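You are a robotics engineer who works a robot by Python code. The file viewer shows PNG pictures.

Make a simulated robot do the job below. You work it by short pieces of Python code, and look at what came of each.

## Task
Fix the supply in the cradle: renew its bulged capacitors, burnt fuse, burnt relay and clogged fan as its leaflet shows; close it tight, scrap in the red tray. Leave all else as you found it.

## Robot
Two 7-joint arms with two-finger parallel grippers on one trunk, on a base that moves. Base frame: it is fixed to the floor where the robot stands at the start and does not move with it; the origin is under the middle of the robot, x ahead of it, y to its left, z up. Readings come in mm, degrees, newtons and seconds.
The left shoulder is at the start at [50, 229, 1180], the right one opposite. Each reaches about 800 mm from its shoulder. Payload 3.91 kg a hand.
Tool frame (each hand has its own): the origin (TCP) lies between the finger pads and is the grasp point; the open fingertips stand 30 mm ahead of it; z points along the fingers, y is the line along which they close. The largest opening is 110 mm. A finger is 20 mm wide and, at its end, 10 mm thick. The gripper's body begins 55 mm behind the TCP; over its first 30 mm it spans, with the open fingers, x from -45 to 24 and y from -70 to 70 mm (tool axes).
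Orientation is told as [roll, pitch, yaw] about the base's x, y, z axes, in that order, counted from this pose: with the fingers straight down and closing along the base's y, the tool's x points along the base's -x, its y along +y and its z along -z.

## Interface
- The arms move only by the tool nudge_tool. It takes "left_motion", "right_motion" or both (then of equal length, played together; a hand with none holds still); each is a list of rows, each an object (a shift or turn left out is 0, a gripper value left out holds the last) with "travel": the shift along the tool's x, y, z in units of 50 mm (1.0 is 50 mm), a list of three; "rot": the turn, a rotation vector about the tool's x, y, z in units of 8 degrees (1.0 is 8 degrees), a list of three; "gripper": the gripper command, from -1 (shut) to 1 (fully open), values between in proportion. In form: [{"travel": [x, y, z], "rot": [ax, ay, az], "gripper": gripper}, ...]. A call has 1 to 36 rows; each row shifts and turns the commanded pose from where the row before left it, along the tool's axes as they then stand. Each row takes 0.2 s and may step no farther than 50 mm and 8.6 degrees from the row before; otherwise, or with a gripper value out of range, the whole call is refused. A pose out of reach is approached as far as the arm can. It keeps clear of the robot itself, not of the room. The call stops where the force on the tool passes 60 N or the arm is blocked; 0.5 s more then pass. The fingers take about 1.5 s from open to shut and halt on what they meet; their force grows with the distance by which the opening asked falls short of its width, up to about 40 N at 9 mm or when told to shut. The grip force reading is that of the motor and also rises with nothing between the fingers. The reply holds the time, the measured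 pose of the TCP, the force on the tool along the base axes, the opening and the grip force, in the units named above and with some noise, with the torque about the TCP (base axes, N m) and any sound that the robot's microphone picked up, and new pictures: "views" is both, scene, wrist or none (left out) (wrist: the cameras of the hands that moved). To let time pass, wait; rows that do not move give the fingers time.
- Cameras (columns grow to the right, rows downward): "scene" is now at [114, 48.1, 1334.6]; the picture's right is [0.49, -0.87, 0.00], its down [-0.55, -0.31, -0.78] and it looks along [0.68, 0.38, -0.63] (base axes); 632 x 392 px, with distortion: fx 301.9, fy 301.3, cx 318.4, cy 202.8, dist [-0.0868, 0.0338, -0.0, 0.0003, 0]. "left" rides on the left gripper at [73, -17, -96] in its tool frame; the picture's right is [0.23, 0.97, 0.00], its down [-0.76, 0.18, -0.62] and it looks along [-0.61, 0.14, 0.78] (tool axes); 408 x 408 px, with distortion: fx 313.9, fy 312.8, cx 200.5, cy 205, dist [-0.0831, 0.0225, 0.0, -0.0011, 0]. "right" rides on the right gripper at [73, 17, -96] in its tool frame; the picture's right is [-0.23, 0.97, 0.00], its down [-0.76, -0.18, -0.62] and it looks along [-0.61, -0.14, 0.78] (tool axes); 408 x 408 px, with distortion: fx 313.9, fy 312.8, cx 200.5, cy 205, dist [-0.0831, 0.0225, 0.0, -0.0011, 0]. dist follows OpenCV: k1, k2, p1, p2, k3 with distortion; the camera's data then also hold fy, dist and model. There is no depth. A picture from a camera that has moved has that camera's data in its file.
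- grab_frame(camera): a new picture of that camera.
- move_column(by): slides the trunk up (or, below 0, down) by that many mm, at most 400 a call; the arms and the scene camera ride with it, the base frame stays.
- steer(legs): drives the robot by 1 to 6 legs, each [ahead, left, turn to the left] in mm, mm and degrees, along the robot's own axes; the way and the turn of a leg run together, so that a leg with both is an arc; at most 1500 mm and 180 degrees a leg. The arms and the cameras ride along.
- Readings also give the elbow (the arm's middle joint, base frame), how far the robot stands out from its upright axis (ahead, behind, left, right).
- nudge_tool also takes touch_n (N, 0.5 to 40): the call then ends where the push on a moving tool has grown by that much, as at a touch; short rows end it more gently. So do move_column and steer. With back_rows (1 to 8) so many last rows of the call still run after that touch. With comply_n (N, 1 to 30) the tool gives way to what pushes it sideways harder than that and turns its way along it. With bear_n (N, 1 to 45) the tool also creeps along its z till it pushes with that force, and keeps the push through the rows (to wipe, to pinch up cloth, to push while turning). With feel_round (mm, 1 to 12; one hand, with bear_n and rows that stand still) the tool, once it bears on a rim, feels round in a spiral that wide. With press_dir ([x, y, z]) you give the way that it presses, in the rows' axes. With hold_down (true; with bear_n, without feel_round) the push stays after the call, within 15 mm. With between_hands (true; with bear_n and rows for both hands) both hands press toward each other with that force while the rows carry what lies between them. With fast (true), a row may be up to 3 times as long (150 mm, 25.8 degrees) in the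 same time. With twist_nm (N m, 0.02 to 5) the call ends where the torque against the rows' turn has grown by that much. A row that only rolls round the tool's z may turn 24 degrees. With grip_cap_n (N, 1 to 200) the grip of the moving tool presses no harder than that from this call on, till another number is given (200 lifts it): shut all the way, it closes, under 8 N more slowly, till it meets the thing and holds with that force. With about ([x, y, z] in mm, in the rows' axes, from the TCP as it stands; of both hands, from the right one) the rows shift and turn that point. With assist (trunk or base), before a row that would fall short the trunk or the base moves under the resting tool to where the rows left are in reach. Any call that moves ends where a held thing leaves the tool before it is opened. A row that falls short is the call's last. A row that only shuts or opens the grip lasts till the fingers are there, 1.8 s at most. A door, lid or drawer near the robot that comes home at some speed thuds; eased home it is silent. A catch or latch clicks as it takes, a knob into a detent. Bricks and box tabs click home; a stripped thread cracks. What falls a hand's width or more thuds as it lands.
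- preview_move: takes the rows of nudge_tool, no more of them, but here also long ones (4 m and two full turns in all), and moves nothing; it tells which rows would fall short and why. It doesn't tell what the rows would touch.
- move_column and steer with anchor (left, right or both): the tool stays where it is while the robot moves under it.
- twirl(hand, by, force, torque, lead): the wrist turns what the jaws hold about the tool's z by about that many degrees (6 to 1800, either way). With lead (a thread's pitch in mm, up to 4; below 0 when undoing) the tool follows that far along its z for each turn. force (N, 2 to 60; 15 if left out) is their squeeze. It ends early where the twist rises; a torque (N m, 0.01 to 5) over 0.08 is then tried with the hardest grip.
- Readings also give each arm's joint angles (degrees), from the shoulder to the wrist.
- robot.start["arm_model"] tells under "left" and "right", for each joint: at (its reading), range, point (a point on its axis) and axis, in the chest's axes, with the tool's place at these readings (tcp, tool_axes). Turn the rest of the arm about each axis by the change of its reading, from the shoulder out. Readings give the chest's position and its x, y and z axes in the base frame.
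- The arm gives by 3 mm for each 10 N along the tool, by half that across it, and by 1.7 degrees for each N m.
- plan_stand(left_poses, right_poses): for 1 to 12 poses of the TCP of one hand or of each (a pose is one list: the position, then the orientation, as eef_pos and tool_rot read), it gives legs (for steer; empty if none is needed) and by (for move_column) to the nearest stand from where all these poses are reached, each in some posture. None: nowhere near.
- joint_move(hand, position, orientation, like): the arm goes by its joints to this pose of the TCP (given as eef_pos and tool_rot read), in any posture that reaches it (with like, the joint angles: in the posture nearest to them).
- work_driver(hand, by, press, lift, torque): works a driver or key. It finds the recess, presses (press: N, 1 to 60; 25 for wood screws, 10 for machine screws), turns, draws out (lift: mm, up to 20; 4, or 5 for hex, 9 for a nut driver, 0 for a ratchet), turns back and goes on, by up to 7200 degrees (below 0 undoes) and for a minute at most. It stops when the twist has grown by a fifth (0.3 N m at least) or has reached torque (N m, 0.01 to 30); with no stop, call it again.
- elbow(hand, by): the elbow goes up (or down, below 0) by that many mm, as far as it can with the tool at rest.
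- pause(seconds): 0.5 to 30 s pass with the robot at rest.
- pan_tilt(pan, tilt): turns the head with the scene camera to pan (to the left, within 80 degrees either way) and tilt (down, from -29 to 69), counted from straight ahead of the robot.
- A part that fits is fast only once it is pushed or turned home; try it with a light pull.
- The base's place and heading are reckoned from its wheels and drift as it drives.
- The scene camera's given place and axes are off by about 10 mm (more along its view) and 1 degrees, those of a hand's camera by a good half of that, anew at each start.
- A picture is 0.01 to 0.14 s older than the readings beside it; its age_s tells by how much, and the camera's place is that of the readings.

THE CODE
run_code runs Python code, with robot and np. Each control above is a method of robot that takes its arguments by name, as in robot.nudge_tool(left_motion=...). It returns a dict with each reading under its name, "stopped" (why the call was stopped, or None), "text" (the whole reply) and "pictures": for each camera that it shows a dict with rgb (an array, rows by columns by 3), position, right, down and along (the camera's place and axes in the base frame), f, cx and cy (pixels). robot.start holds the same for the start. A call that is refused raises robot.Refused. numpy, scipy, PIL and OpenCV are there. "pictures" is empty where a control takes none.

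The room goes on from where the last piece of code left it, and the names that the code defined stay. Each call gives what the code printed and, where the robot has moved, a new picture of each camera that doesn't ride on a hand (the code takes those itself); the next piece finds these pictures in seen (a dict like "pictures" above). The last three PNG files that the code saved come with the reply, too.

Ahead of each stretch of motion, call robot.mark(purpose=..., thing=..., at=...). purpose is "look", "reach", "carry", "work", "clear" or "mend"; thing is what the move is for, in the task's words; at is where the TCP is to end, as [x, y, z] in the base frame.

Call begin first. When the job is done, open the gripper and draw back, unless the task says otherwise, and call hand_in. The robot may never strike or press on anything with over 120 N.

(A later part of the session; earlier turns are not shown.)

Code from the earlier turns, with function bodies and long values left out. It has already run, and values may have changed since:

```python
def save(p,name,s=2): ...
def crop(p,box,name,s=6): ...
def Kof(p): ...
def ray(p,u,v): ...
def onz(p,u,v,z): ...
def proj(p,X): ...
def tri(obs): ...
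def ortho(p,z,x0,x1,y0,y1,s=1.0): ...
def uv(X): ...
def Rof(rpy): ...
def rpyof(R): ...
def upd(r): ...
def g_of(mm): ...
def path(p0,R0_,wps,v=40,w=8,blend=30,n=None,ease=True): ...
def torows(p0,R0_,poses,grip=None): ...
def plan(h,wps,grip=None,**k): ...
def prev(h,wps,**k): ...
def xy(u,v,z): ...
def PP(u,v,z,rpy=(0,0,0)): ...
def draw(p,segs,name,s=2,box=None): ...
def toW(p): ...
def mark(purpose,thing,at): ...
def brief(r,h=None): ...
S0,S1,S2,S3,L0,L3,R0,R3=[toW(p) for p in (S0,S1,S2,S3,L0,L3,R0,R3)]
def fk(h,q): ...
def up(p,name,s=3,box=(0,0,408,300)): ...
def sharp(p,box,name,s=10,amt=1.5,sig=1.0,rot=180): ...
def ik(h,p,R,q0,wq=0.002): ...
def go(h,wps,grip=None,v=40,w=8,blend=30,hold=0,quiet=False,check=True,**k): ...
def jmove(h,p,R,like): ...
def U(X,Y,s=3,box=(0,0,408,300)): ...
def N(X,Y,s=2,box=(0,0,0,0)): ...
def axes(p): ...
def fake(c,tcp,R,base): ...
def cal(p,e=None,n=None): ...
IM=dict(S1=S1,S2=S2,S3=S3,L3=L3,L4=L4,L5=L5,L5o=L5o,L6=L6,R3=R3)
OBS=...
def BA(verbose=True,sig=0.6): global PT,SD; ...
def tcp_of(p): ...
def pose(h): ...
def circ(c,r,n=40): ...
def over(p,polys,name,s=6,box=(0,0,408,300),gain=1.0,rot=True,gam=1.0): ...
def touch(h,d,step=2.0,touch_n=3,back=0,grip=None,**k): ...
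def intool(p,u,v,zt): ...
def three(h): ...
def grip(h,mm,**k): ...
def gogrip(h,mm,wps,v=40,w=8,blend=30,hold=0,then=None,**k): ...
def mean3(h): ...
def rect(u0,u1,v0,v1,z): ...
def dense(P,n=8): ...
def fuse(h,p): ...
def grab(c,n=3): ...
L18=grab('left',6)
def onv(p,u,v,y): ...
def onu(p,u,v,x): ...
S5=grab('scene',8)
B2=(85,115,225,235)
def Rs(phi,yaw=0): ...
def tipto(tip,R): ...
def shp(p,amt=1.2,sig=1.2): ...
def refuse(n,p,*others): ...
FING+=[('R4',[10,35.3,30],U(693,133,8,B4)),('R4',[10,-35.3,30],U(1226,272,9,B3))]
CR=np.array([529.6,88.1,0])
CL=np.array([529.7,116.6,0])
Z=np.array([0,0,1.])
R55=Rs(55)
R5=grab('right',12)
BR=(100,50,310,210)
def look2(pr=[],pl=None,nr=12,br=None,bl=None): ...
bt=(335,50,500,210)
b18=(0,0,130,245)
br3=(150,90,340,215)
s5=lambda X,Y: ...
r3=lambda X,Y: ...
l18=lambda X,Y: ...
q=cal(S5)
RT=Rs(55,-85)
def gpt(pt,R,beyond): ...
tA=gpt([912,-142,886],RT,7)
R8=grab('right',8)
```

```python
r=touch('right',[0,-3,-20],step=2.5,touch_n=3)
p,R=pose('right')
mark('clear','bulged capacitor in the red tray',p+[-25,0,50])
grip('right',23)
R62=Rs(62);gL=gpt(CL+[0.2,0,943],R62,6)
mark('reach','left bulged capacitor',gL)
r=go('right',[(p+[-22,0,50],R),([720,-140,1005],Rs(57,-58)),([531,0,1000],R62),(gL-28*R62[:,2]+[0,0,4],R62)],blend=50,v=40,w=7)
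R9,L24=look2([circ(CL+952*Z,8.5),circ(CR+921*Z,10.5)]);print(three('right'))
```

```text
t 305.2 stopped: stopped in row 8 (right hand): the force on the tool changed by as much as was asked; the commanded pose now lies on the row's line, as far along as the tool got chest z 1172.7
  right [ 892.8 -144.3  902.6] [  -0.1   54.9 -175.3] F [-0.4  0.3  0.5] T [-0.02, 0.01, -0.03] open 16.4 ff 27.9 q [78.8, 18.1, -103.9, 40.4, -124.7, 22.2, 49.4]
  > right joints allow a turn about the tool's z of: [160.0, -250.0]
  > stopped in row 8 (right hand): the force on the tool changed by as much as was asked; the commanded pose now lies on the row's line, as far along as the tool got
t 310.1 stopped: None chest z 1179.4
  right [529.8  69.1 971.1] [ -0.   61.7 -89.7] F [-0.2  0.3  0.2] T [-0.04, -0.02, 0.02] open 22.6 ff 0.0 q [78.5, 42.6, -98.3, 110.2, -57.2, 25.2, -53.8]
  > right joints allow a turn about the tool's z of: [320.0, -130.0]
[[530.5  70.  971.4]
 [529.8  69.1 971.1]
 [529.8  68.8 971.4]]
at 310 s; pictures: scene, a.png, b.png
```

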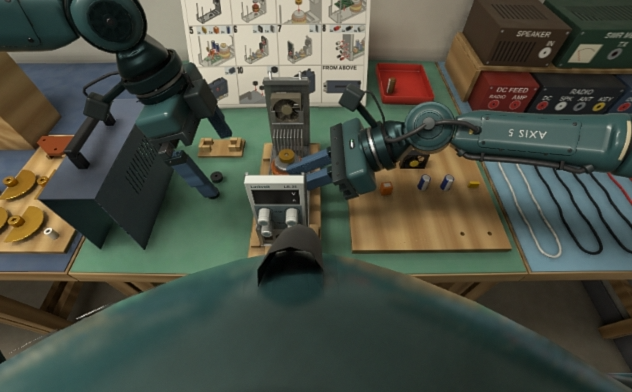

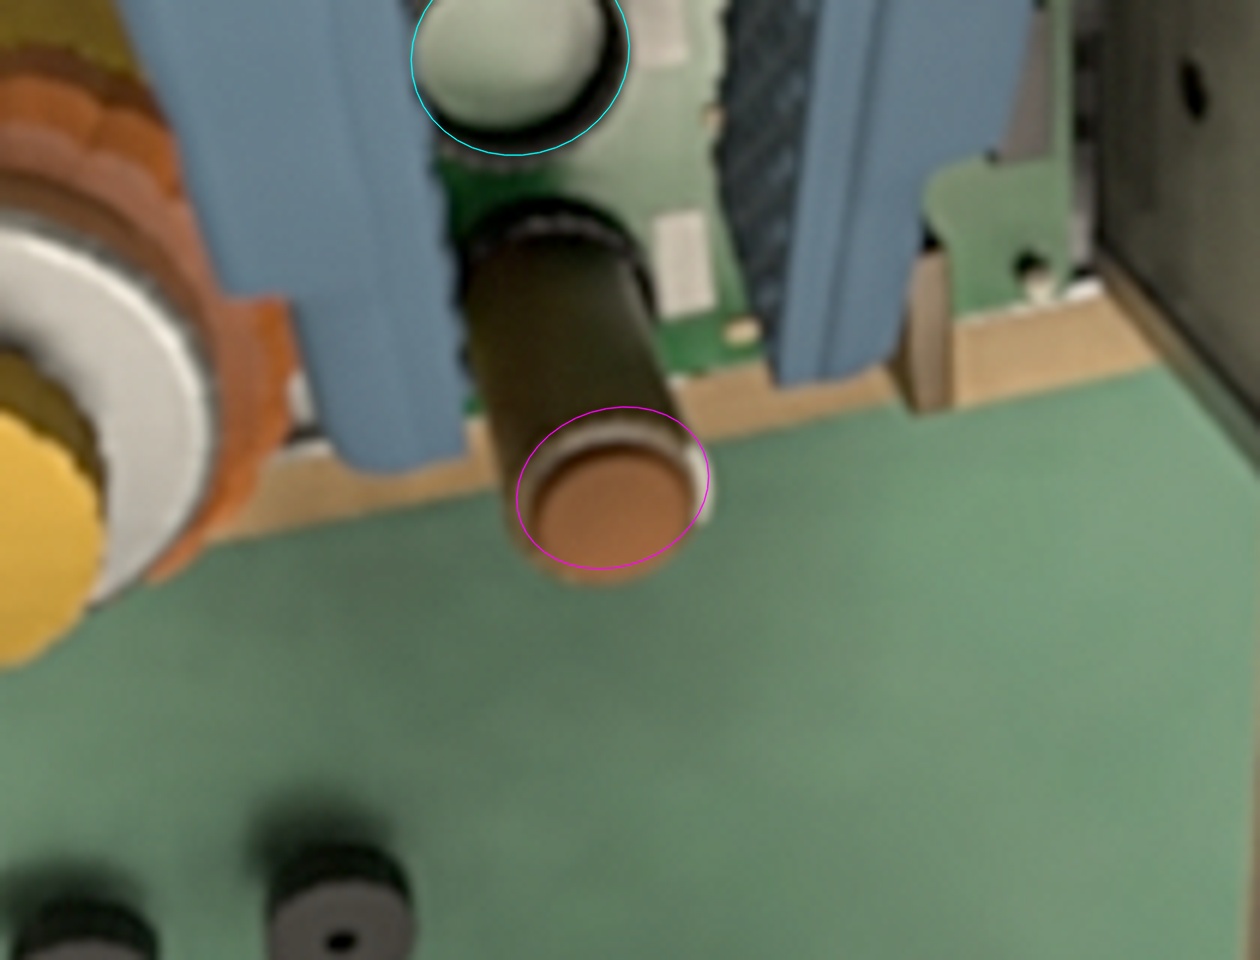

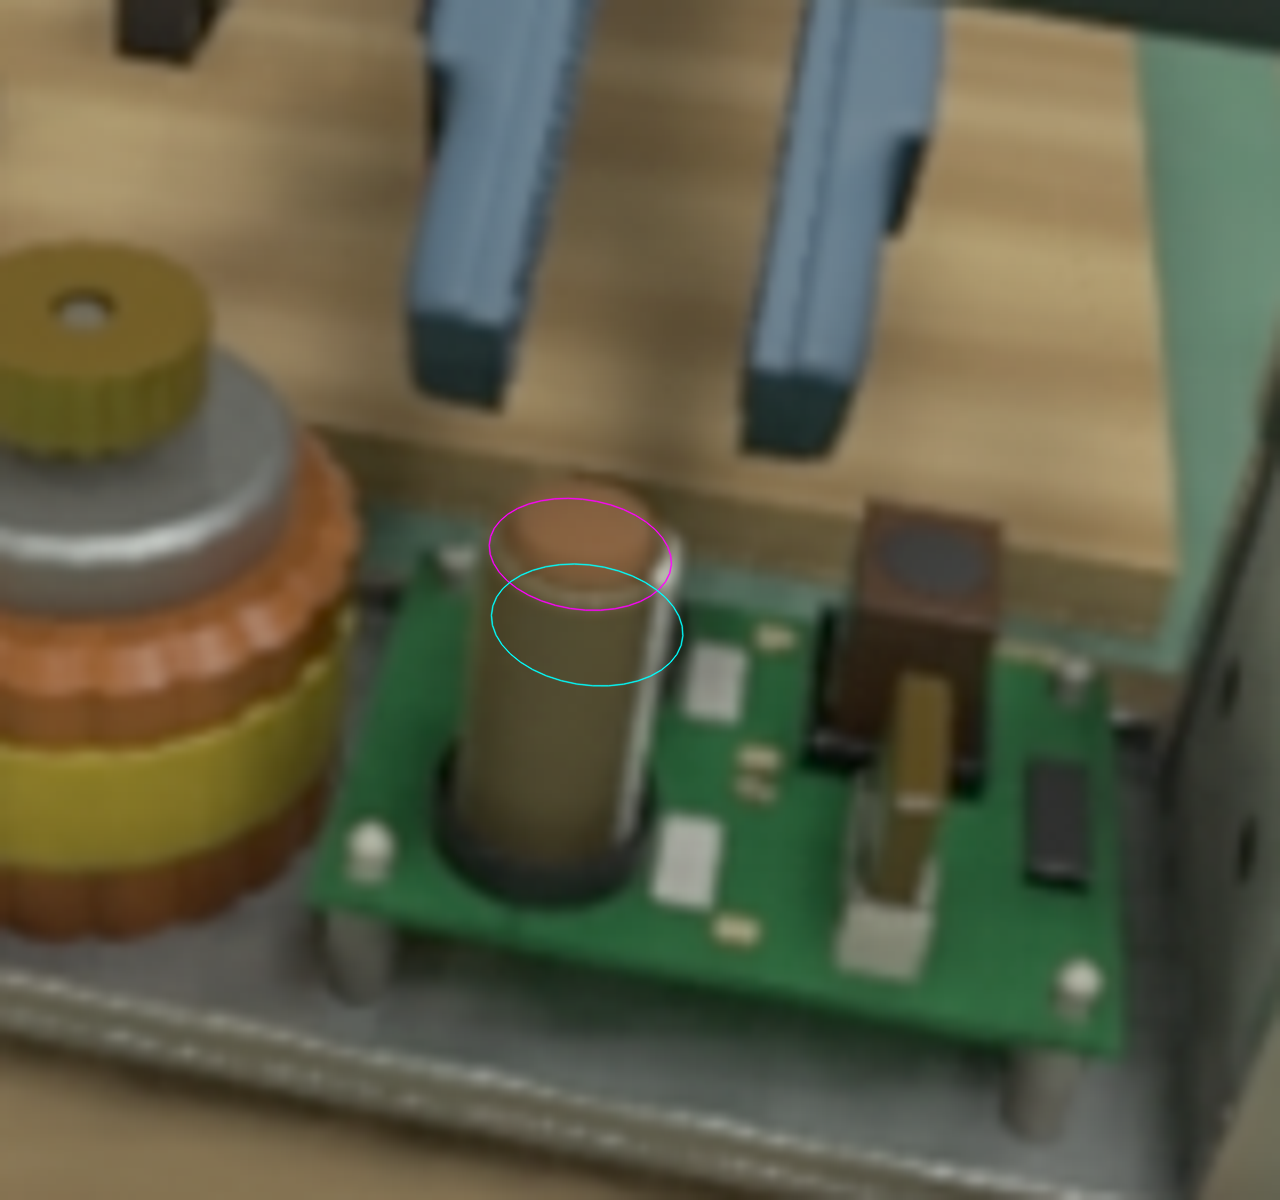

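```python
r=go('right',[(gL,R62)],v=5,touch_n=5)
assert r['stopped'] is None
r=grip('right',0,grip_cap_n=30);brief(r,'right')
G_capL=pose('right');R10=grab('right',12);L25=grab('left',8);over(shp(R10),[circ(CL+952*Z,8.5)],'c.png',6,BR,gam=0.8)
mark('work','left bulged capacitor: pull out',gL+[0,0,14])
r=touch('right',[0,0,14],step=1.5,touch_n=22)
R11,L26=look2([circ(CL+921*Z,10.5),circ(CR+921*Z,10.5)])
```

```text
t 312.1 stopped: None chest z 1179.4
  right [529.4  95.3 954.6] [ -0.   62.2 -90.2] F [-0.3 -0.5 -0.7] T [-0.01, 0.0, 0.02] open 22.6 ff 0.0 q [77.5, 37.7, -100.3, 107.8, -59.7, 21.1, -51.7]
  > right joints allow a turn about the tool's z of: [330.0, -130.0]
t 313.0 stopped: None chest z 1179.4
  right [530.3  94.8 954.5] [  0.1  62.2 -90. ] F [ 0.2 -0.4  0.8] T [-0.02, -0.05, -0.03] open 16.4 ff 29.0 q [77.3, 37.7, -100.0, 107.6, -59.6, 21.3, -52.0]
  > left_mean force: [-0.11, 0.08, -0.18]
  > right_mean force: [0.25, 0.36, -0.07]
  > right joints allow a turn about the tool's z of: [330.0, -130.0]
t 315.3 stopped: None chest z 1179.4
  right [529.3  94.3 969. ] [  0.   62.1 -90. ] F [-1.   0.   1.1] T [0.01, -0.03, 0.0] open 16.4 ff 28.2 q [79.5, 38.1, -100.1, 108.8, -59.6, 21.8, -49.9]
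  > right joints allow a turn about the tool's z of: [330.0, -130.0]
  > heard: pop
at 315 s; pictures: scene, c.png, a.png, b.png
```

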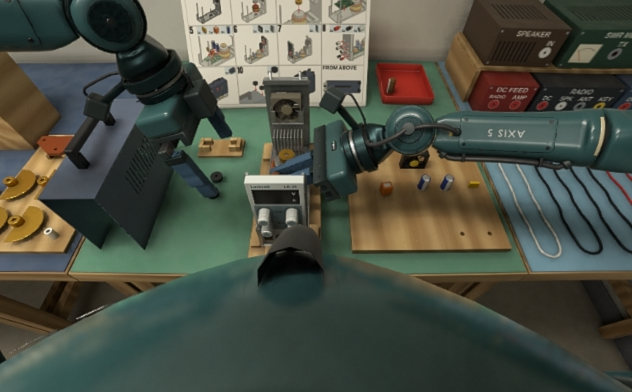

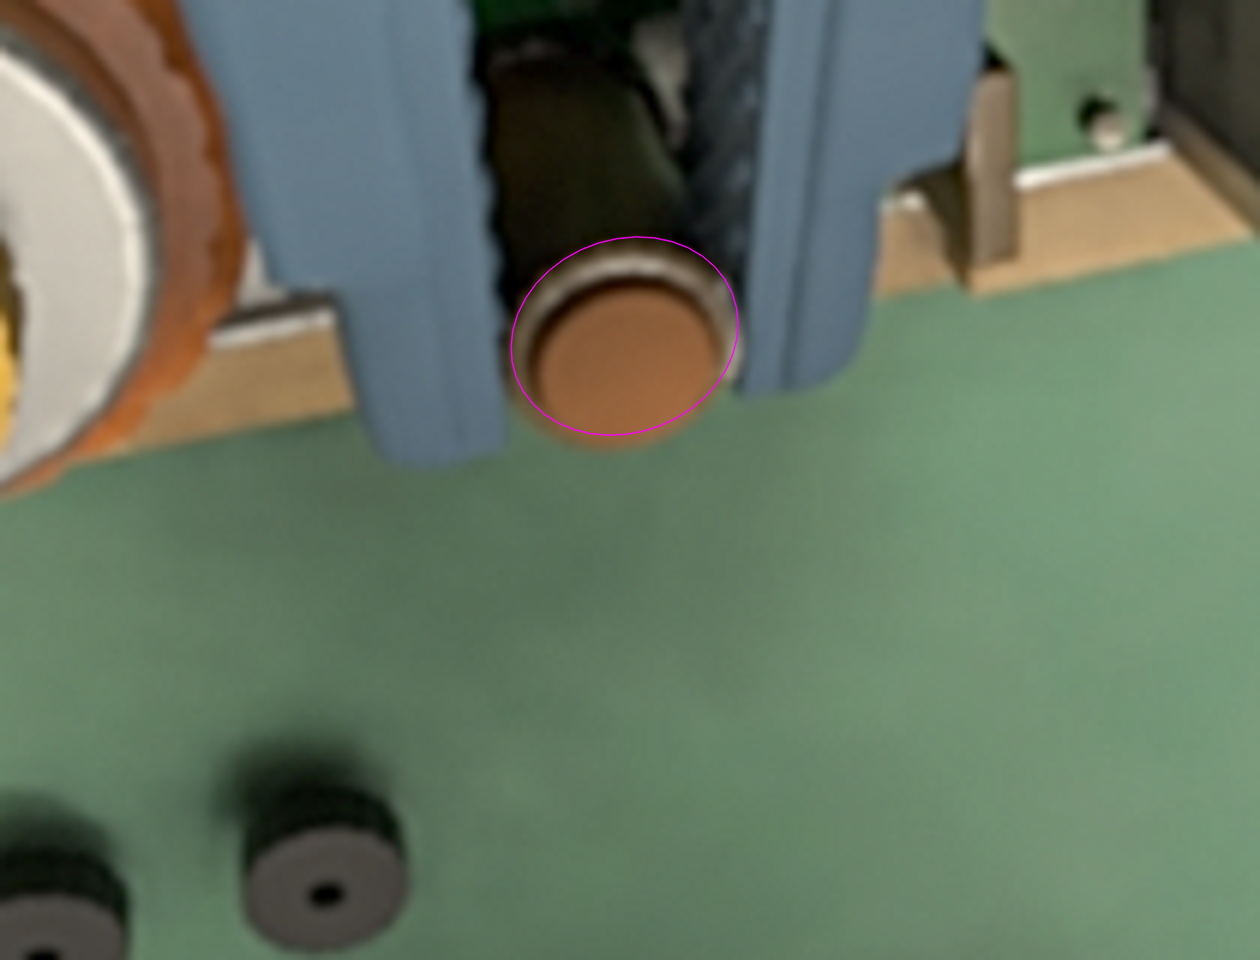

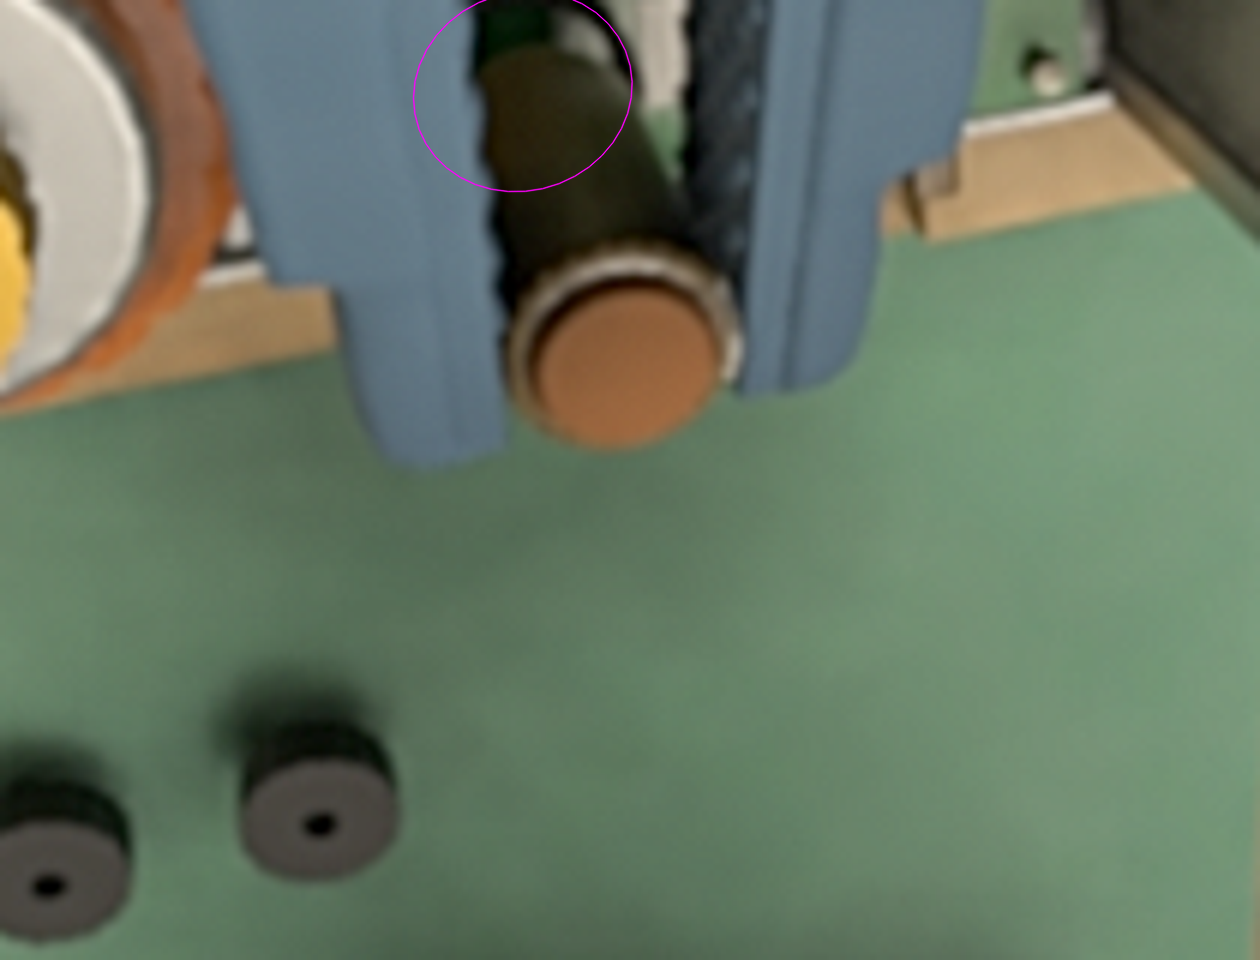

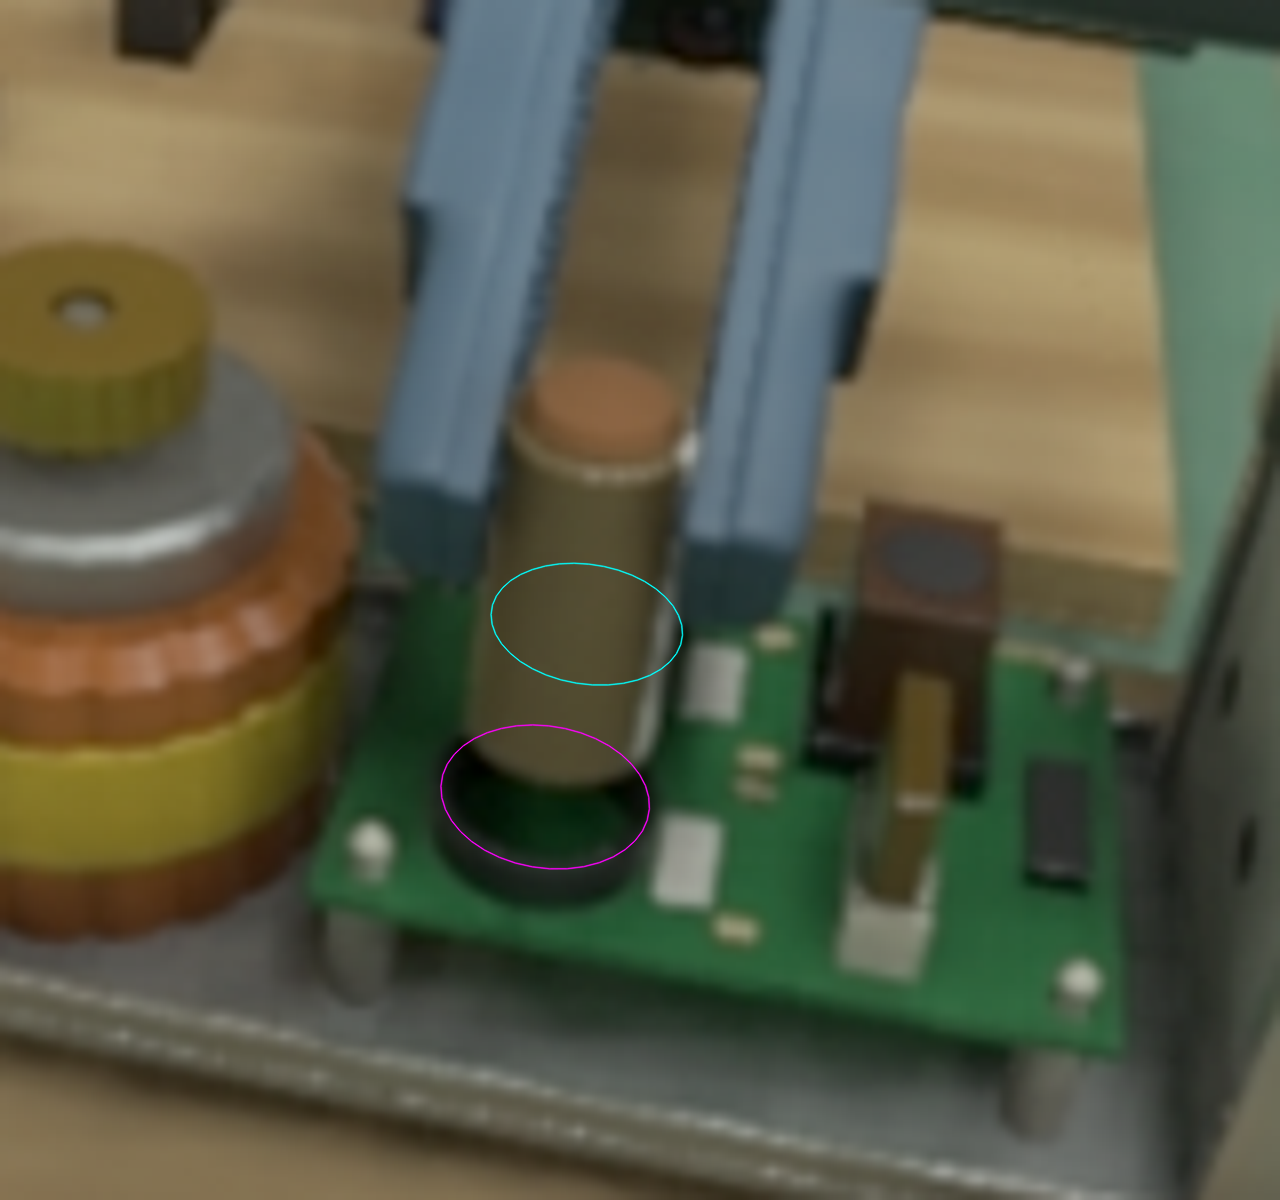

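```python
RT=Rs(62,-87)
tB=gpt([910,-212,890],RT,6)
mark('carry','second bulged capacitor to the red tray',tB)
r=go('right',[([531,5,1000],R62),([710,-170,1005],Rs(62,-60)),(tB+[-15,0,60],RT),(tB+[0,0,8],RT)],blend=60,v=40,w=7)
r=touch('right',[0,0,-14],step=2.0,touch_n=3)
R12=grab('right',8);over(shp(R12),[dense(rect(860,1013,-244,-116,886))],'a.png',3,gam=0.8)
L27=grab('left',16);over(L27,[],'b.png',9,B2,gam=0.7)
```

```text
t 319.3 stopped: None chest z 1180.4
  right [ 888.6 -211.7  909.4] [   0.1   61.8 -177. ] F [ 0.5  0.9 -0.6] T [0.04, 0.03, -0.03] open 16.4 ff 28.9 q [70.9, 27.3, -87.7, 45.4, -146.8, 18.9, 55.2]
  > right joints allow a turn about the tool's z of: [180.0, -280.0]
t 321.1 stopped: stopped in row 6 (right hand): the force on the tool changed by as much as was asked; the commanded pose now lies on the row's line, as far along as the tool got chest z 1180.3
  right [ 889.1 -211.6  902.8] [   0.1   61.9 -176.9] F [ 0.  -0.2  1. ] T [0.02, -0.02, 0.0] open 16.4 ff 28.2 q [70.0, 26.6, -87.2, 44.0, -147.4, 17.9, 55.1]
  > right joints allow a turn about the tool's z of: [180.0, -280.0]
  > stopped in row 6 (right hand): the force on the tool changed by as much as was asked; the commanded pose now lies on the row's line, as far along as the tool got
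at 321 s; pictures: scene, a.png, b.png
```

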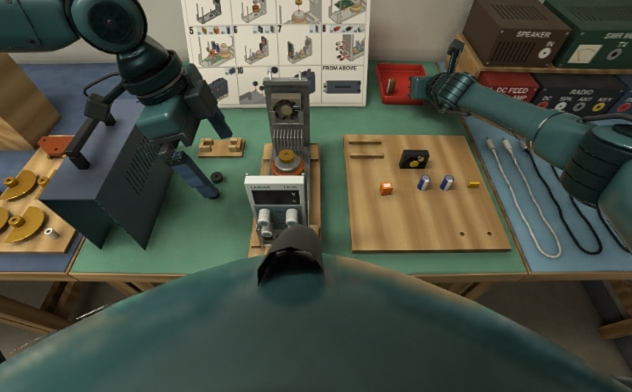

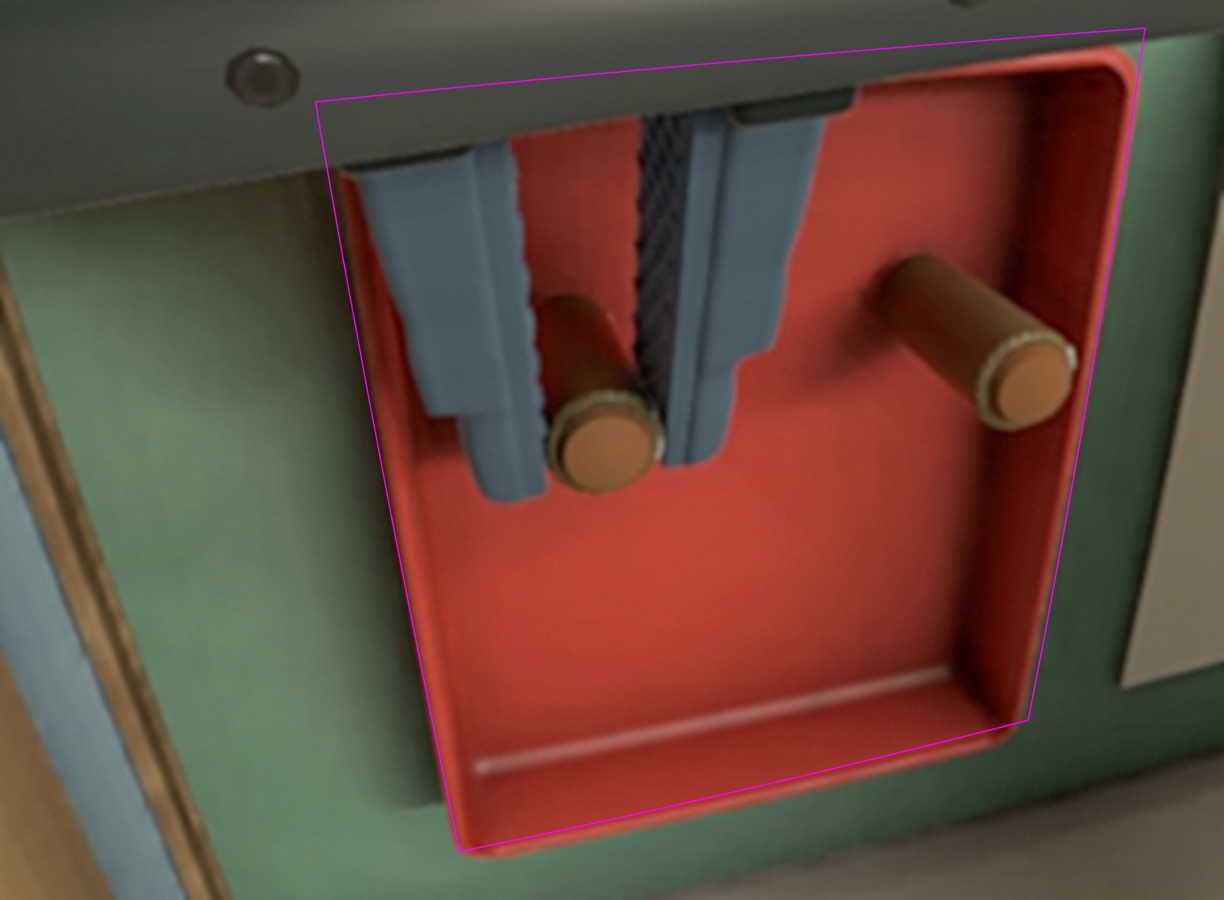

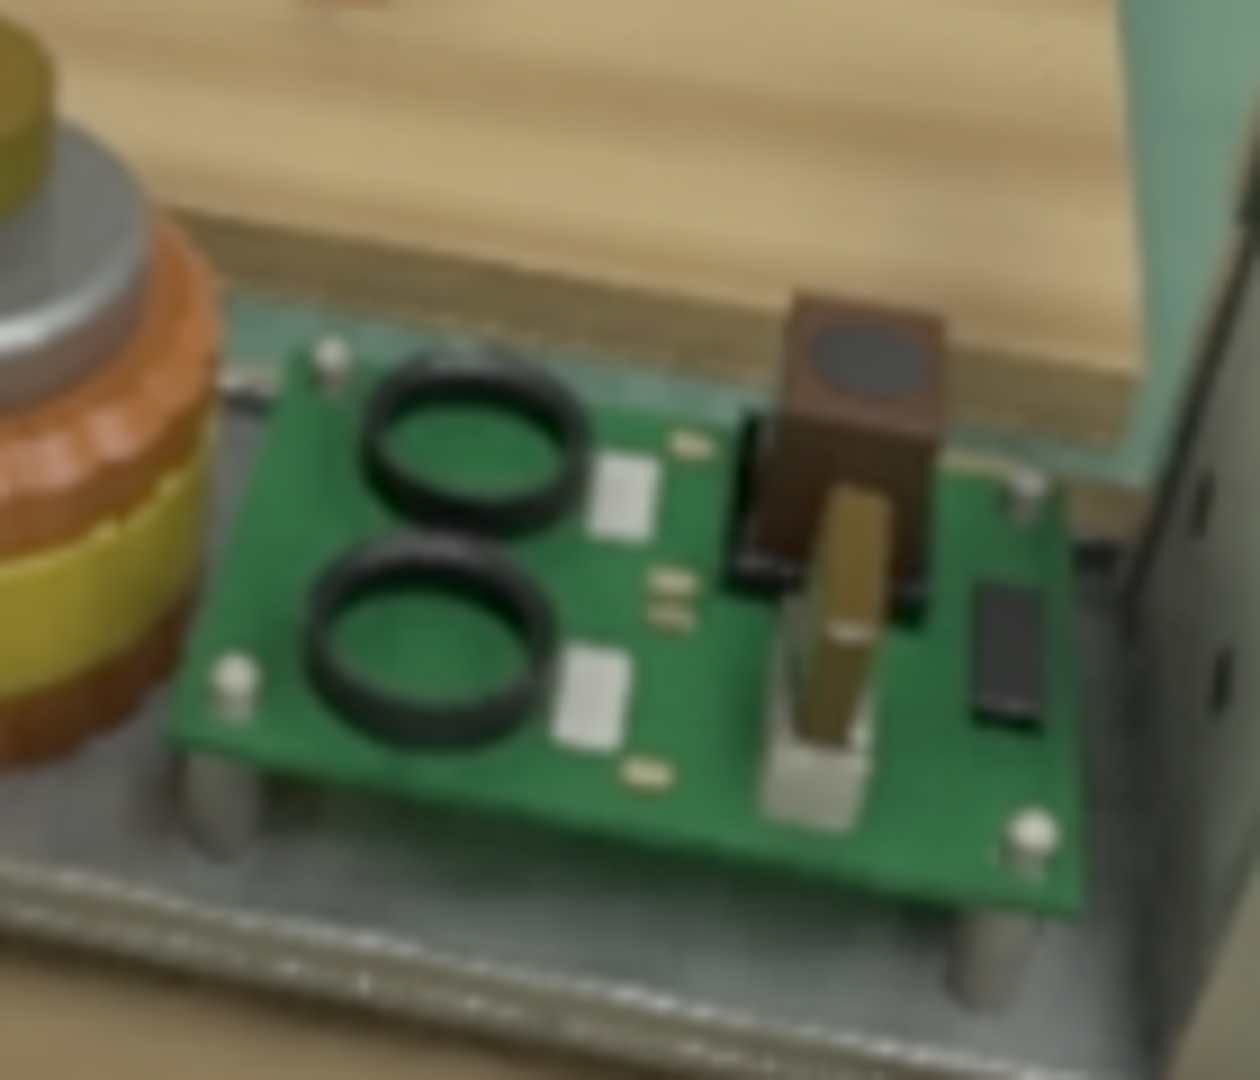

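```python
p,R=pose('right')
mark('clear','second bulged capacitor in the red tray',p+[-25,0,50])
grip('right',23)
SP2=np.array([584.4,-197.6,0]);SP1=np.array([584.9,-152.9,0])
g2=gpt(SP2+890.5*Z,R62,6)
mark('reach','new capacitor',g2)
r=go('right',[(p+[-22,0,50],R),([720,-235,990],Rs(62,-55)),(g2+[0,-32,36],R62)],blend=50,v=40,w=7,grip=26)
R13=grab('right',16);over(shp(R13),[circ(SP2+900*Z,8.5),circ(SP1+900*Z,8.5),[PT['spfuse']],[PT['sprel']]],'a.png',4,gam=0.8);print(three('right'))
```

```text
t 326.0 stopped: None chest z 1180.3
  right [ 583.8 -250.5  936.6] [  0.9  62.2 -89.4] F [-0.7  0.  -0.3] T [0.04, -0.03, 0.04] open 25.5 ff 0.1 q [41.5, 63.1, -48.7, 77.1, -45.5, 79.1, -93.8]
  > right joints allow a turn about the tool's z of: [280.0, -80.0]
[[ 583.7 -250.5  937. ]
 [ 583.8 -250.5  936.6]
 [ 583.5 -249.7  937.5]]
at 326 s; pictures: scene, a.png
```

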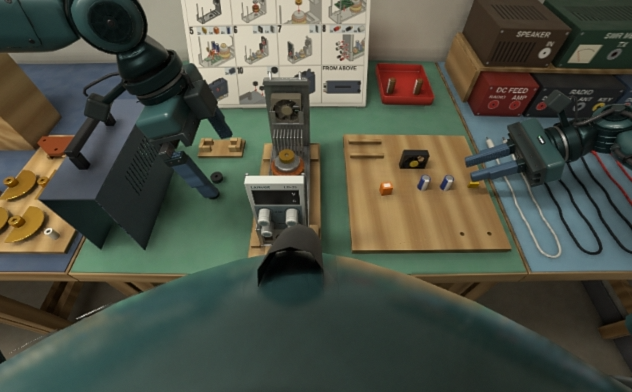

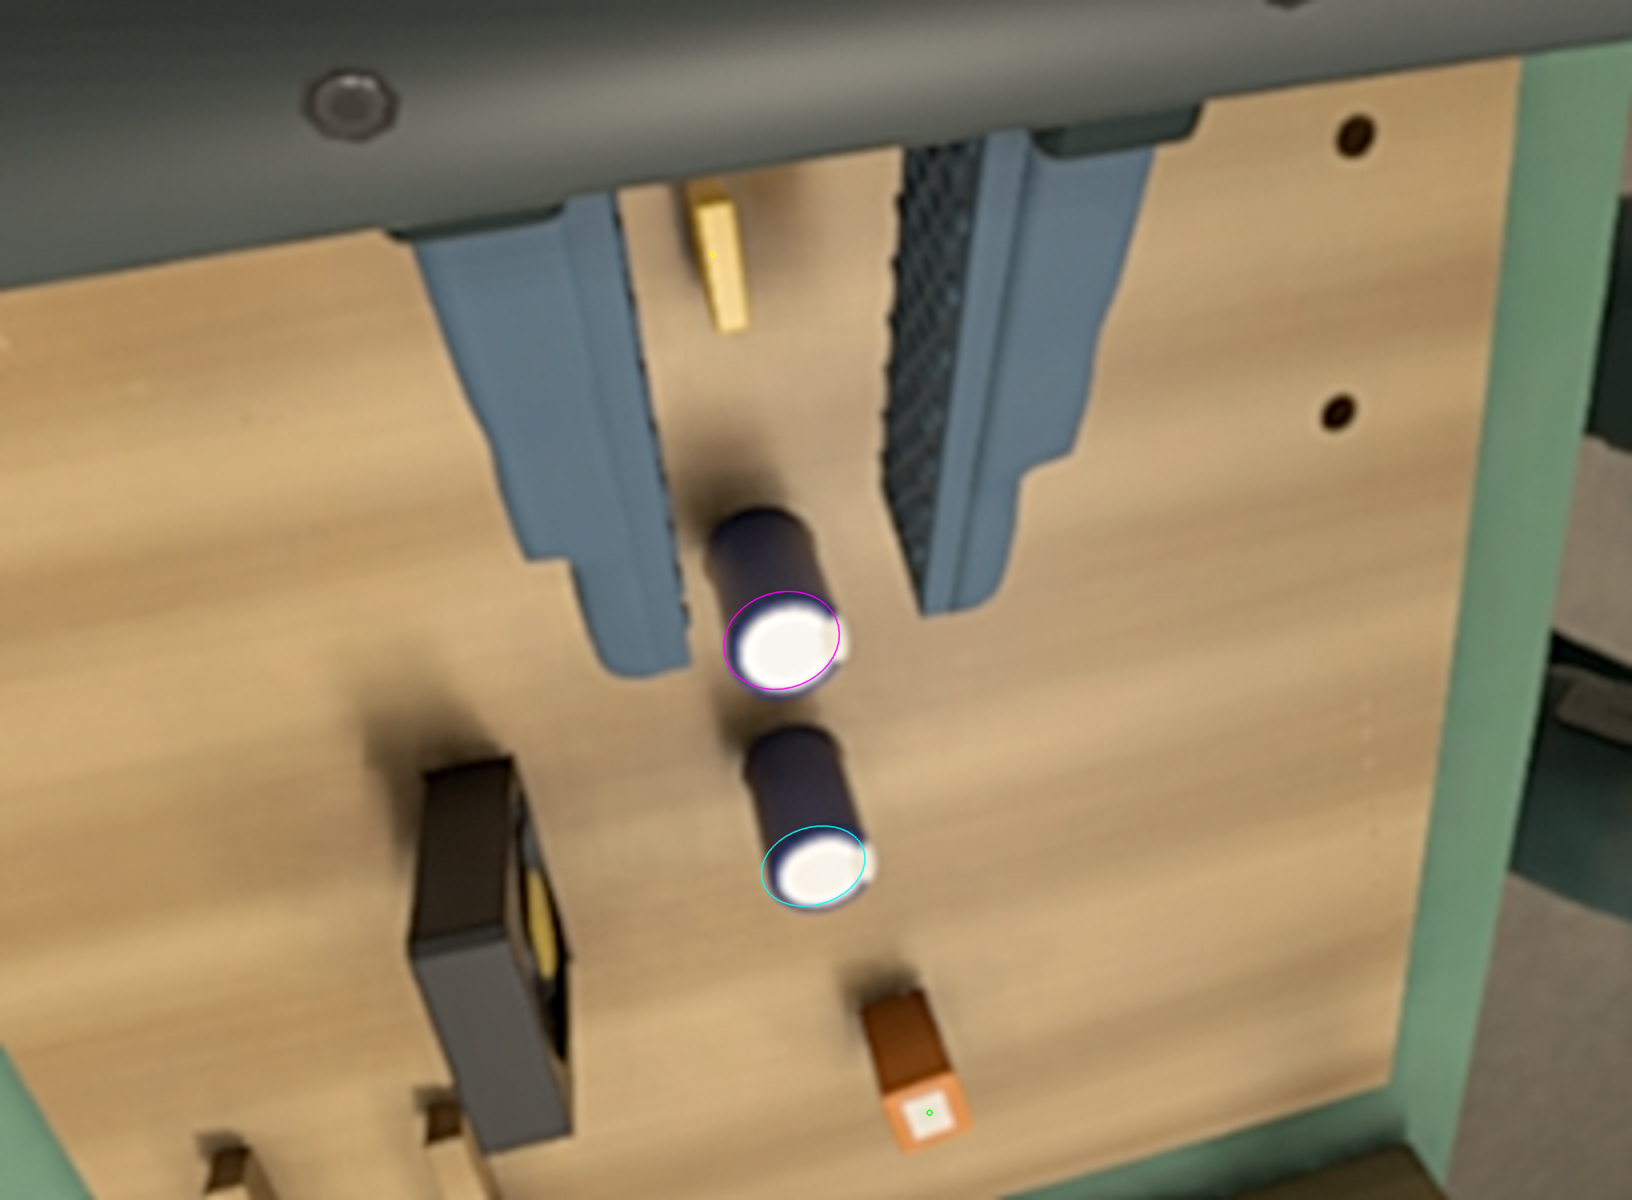

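```python
IM.update(R13=R13,R5=R5,R9=R9,R10=R10,R11=R11)
def add(im,d,s,box=(0,0,408,300)):
    for k,x in d.items(): OBS.setdefault(k,{})[im]=U(*x,s,box)
add('R13',dict(sp2=(787,646),sp1=(818,872),spfuse=(723,266),sprel=(928,1114),hole1=(1338,412),hole2=(1355,135),bFL=(1389,1083),fanRR=(409,945),fanRL=(485,1153),fanFRb=(512,758),fanFLb=(573,960)),4)
add('R5',dict(capR=(620,495),capL=(665,772),pinFR=(1046,135),pinRL=(463,668),pinFL=(1075,528),r2=(761,379),r3=(767,418),r4=(789,583),padR=(694,280),trnut=(20,809)),6,BR)
add('R9',dict(capL=(612,513),tabR=(341,940),padL=(683,264),r4=(740,331),pinFL=(1040,287)),6,BR)
add('R10',dict(capL=(624,364),tabR=(326,894),pinFL=(1108,128)),6,BR)
add('R11',dict(tabR=(319,823),tabL=(48,886),pinFL=(1049,77)),6,BR)
FING+=[('R13',[10,13.05,30],U(691,663,4)),('R13',[10,-13.05,30],U(923,617,4)),('R13',[-10,-13.05,30],U(882,490,4))]
for k in OBS: OBS[k].pop('S2',None)
BA(True)
for k in ['sprel','sp1','sp2','spfuse','fanRL','fanRR','fanFLb','fanFRb','hole1','hole2','bFL','capR','capL','relay','fuseR','fuseL','padL']: print(k,PT[k],SD[k])
```

```text
scene [7.45, 3.73, -17.37, -0.23, 0.45, 0.13] [1.61, 2.26, 1.3, 0.24, 0.16, 0.14]
left [0.37, -1.6, -2.33, -0.82, -0.01, 0.14] [0.37, 0.5, 0.81, 0.11, 0.09, 0.09]
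right [-3.62, 2.76, -5.56, -0.2, -0.31, 0.01] [0.65, 0.68, 1.06, 0.18, 0.17, 0.18]
S1 {} [0.81, -0.65, 0.26, 0.01, 0.2, 0.18]
S3 {} [0.05, 0.04, -0.1, -0.01, -0.01, -0.01]
L3 {} [-0.1, 0.23, 0.0, -0.14, -0.06, -0.02]
L4 {} [-0.03, -0.4, 0.02, 0.13, -0.03, 0.01]
L5 {} [-0.01, 0.63, 0.23, -0.07, 0.06, -0.08]
L5o {} [0.03, 0.4, -0.17, -0.11, 0.0, -0.0]
L6 {} [-0.28, 0.0, -0.1, 0.02, -0.21, -0.02]
R3 {} [-0.05, -0.12, 0.04, 0.07, -0.02, -0.04]
L7 {} [0.44, -0.36, -0.18, 0.03, 0.1, 0.03]
L8 {} [-0.31, 0.02, 0.02, -0.05, -0.02, 0.04]
L10 {} [-0.07, -0.02, 0.11, 0.06, 0.02, 0.02]
L11 {} [-0.05, -0.19, 0.0, 0.04, -0.01, 0.01]
L12 {} [0.36, -0.14, 0.08, 0.02, 0.06, -0.01]
L14 {} [0.35, 0.13, -0.08, -0.05, 0.01, 0.0]
L15 {} [-0.38, -0.17, -0.07, 0.04, -0.06, -0.02]
L16 {} [0.21, 0.12, -0.03, -0.04, 0.09, 0.03]
L17 {} [0.2, 0.12, -0.0, -0.04, 0.07, 0.05]
L19 {} [-0.12, 0.05, -0.04, -0.01, -0.04, -0.02]
L20 {} [0.06, -0.26, 0.17, 0.09, 0.06, -0.0]
R4 {} [0.16, 0.11, -0.01, 0.0, 0.06, 0.02]
S5 {} [-0.03, -0.01, -0.0, 0.01, -0.01, -0.02]
L18 {'leafBR': [0.3, 1.1]} [-0.06, -0.08, -0.11, 0.04, -0.04, -0.02]
R13 {} [0.05, 0.01, -0.07, -0.01, 0.01, -0.01]
R5 {} [-0.04, -0.24, -0.44, 0.07, -0.02, 0.01]
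R9 {} [-0.23, 0.19, 0.03, -0.06, -0.04, -0.02]
R10 {} [-0.25, 0.11, 0.1, -0.03, -0.05, 0.01]
R11 {} [0.25, 0.1, 0.24, -0.07, 0.03, 0.04]
finger L5 [10, 25.25, 30] [-1.5 -1.3]
finger L5 [-10, 25.25, 30] [-1.8  1.9]
finger L5 [10, -25.25, 30] [ 2.1 -0.3]
finger L7 [10, 17.8, 30] [-1.1 -0.7]
finger L7 [-10, 17.8, 30] [-1.4  0.5]
finger L7 [10, -17.8, 30] [ 2.  -0.2]
finger R4 [10, 35.3, 30] [-1.1 -0.1]
finger R4 [10, -35.3, 30] [ 0.2 -0.4]
finger R13 [10, 13.05, 30] [-1.7 -1. ]
finger R13 [10, -13.05, 30] [ 1.3 -0.9]
finger R13 [-10, -13.05, 30] [1.9 1.7]
sprel [570.  -77.6 895.6] [0.6 0.7 0.9]
sp1 [ 584.5 -152.3  900.4] [0.6 0.7 1. ]
sp2 [ 584.  -197.3  900.6] [0.7 0.8 1.1]
spfuse [ 583.9 -251.6  887. ] [0.7 0.8 1.3]
fanRL [ 645.6 -118.3  911.2] [0.7 0.8 1. ]
fanRR [ 645.7 -165.9  910.6] [0.7 0.8 1. ]
fanFLb [ 630.8 -116.7  873.7] [0.7 0.8 1.1]
fanFRb [ 631.1 -167.1  874.5] [0.7 0.8 1.1]
hole1 [ 479.3 -201.8  873.2] [0.8 0.8 1.1]
hole2 [ 479.2 -251.6  873. ] [0.8 0.8 1.1]
bFL [449.5  -7.8 873.6] [0.8 0.8 1.3]
capR [530.1  88.  954.9] [0.4 0.6 0.8]
capL [530.1 116.5 954.8] [0.4 0.6 0.7]
relay [495.4  88.  937.7] [0.5 0.7 0.8]
fuseR [495.6 107.6 937.8] [0.5 0.6 0.8]
fuseL [495.8 125.7 937.3] [0.5 0.6 0.8]
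padL [515.1 116.6 915.9] [0.5 0.6 0.8]
at 326 s; pictures: none, as the robot has not moved
```

```python
SP2=np.array([584.0,-197.3,0]);SP1=np.array([584.5,-152.3,0]);CL=np.array([530.1,116.6,0]);CR=np.array([530.1,88.0,0])
g2=gpt(SP2+891*Z,R62,6)
r=go('right',[(g2+[0,-14,10],R62),(g2,R62)],v=6,touch_n=5,blend=10)
assert r['stopped'] is None
r=grip('right',0,grip_cap_n=35);brief(r,'right')
R14=grab('right',12);over(shp(R14),[circ(SP2+900.6*Z,8.5)],'a.png',6,BR,gam=0.8)
mark('carry','new capacitor to the left socket',G_capL[0])
r=touch('right',[0,0,22],step=3,touch_n=15)
R15=grab('right',12);over(shp(R15),[],'b.png',6,BR,gam=0.8)
```

```text
t 328.5 stopped: None chest z 1180.3
  right [ 584.3 -219.7  902. ] [ -0.3  61.6 -90. ] F [-0.3  0.4  0.1] T [0.02, 0.0, 0.0] open 25.5 ff 0.0 q [39.7, 59.2, -50.4, 77.5, -48.4, 74.9, -94.1]
  > right joints allow a turn about the tool's z of: [280.0, -80.0]
t 329.2 stopped: None chest z 1180.3
  right [ 582.9 -219.9  901.6] [ -0.3  61.6 -90.1] F [ 1.  -0.   0.3] T [0.02, 0.03, -0.02] open 16.6 ff 29.3 q [39.5, 59.3, -50.4, 77.7, -48.4, 74.8, -94.1]
  > left_mean force: [-0.01, 0.22, 0.07]
  > right_mean force: [0.3, 0.0, 0.03]
  > right joints allow a turn about the tool's z of: [280.0, -80.0]
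t 331.2 stopped: None chest z 1180.3
  right [ 583.8 -219.7  923.6] [ -0.3  61.6 -90.1] F [0.4 0.3 0.1] T [0.01, 0.01, -0.04] open 16.6 ff 28.9 q [40.8, 60.8, -49.6, 80.1, -48.0, 75.3, -91.3]
  > right joints allow a turn about the tool's z of: [280.0, -90.0]
at 331 s; pictures: scene, a.png, b.png
```

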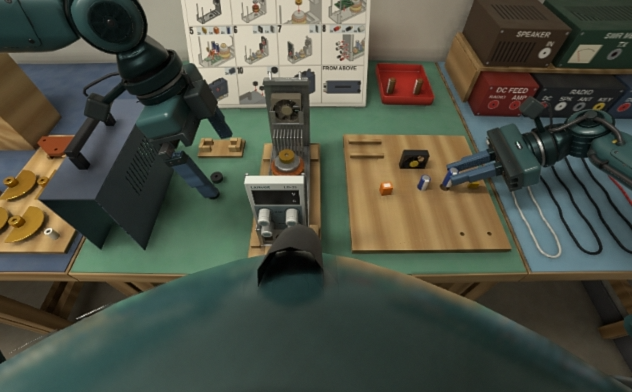

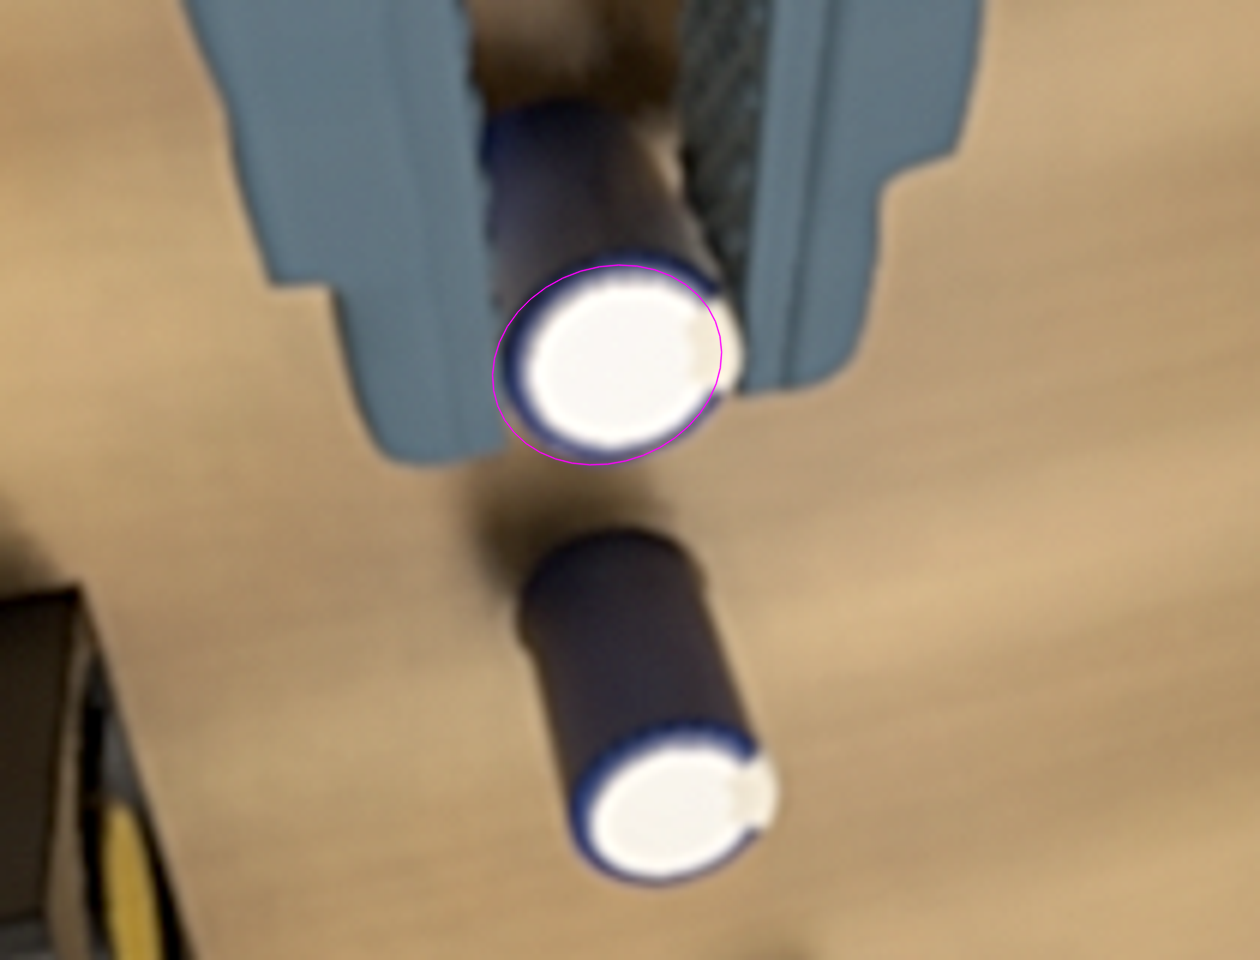

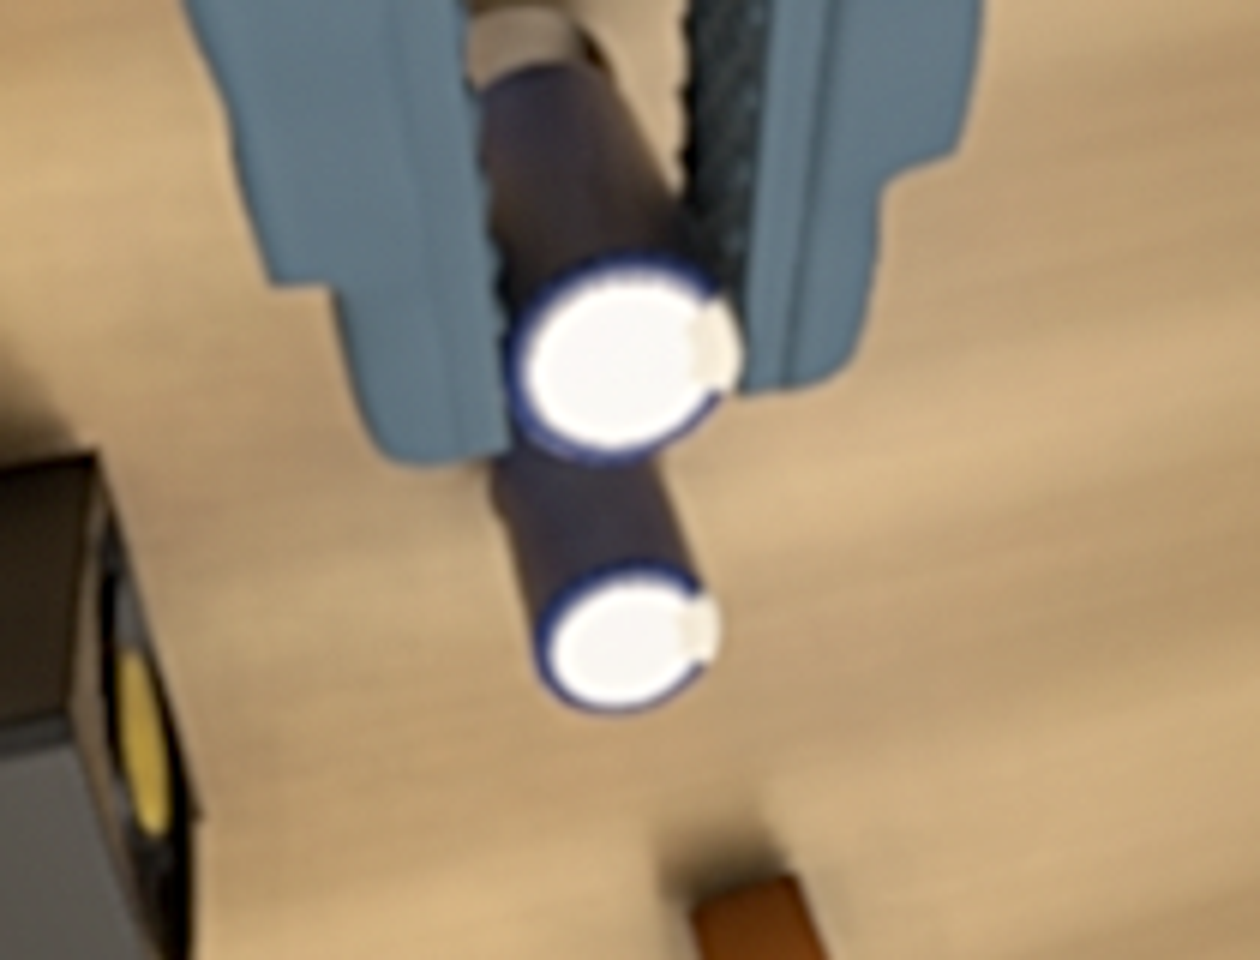

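```python
p,R=pose('right')
hv=np.array([529.9,93.8,964.5])
r=go('right',[(p+[-5,10,55],R62),([531,10,992],R62),(hv+[0,-15,10],R62),(hv,R62)],blend=40,v=36)
R16,L28=look2([circ(CL+921*Z,11),circ(CL+921*Z,9)]);print(three('right'))
```

```text
t 334.1 stopped: None chest z 1180.8
  right [530.1  94.1 964.7] [ -0.2  62.1 -90.1] F [ 0.4 -0.3 -0.2] T [0.01, 0.02, 0.02] open 16.6 ff 29.3 q [52.4, 35.8, -67.8, 108.2, -84.9, 43.0, -38.8]
  > right joints allow a turn about the tool's z of: [330.0, -130.0]
[[530.5  94.2 965.3]
 [530.1  94.1 964.7]
 [530.1  94.8 965.5]]
at 334 s; pictures: scene, a.png, b.png
```

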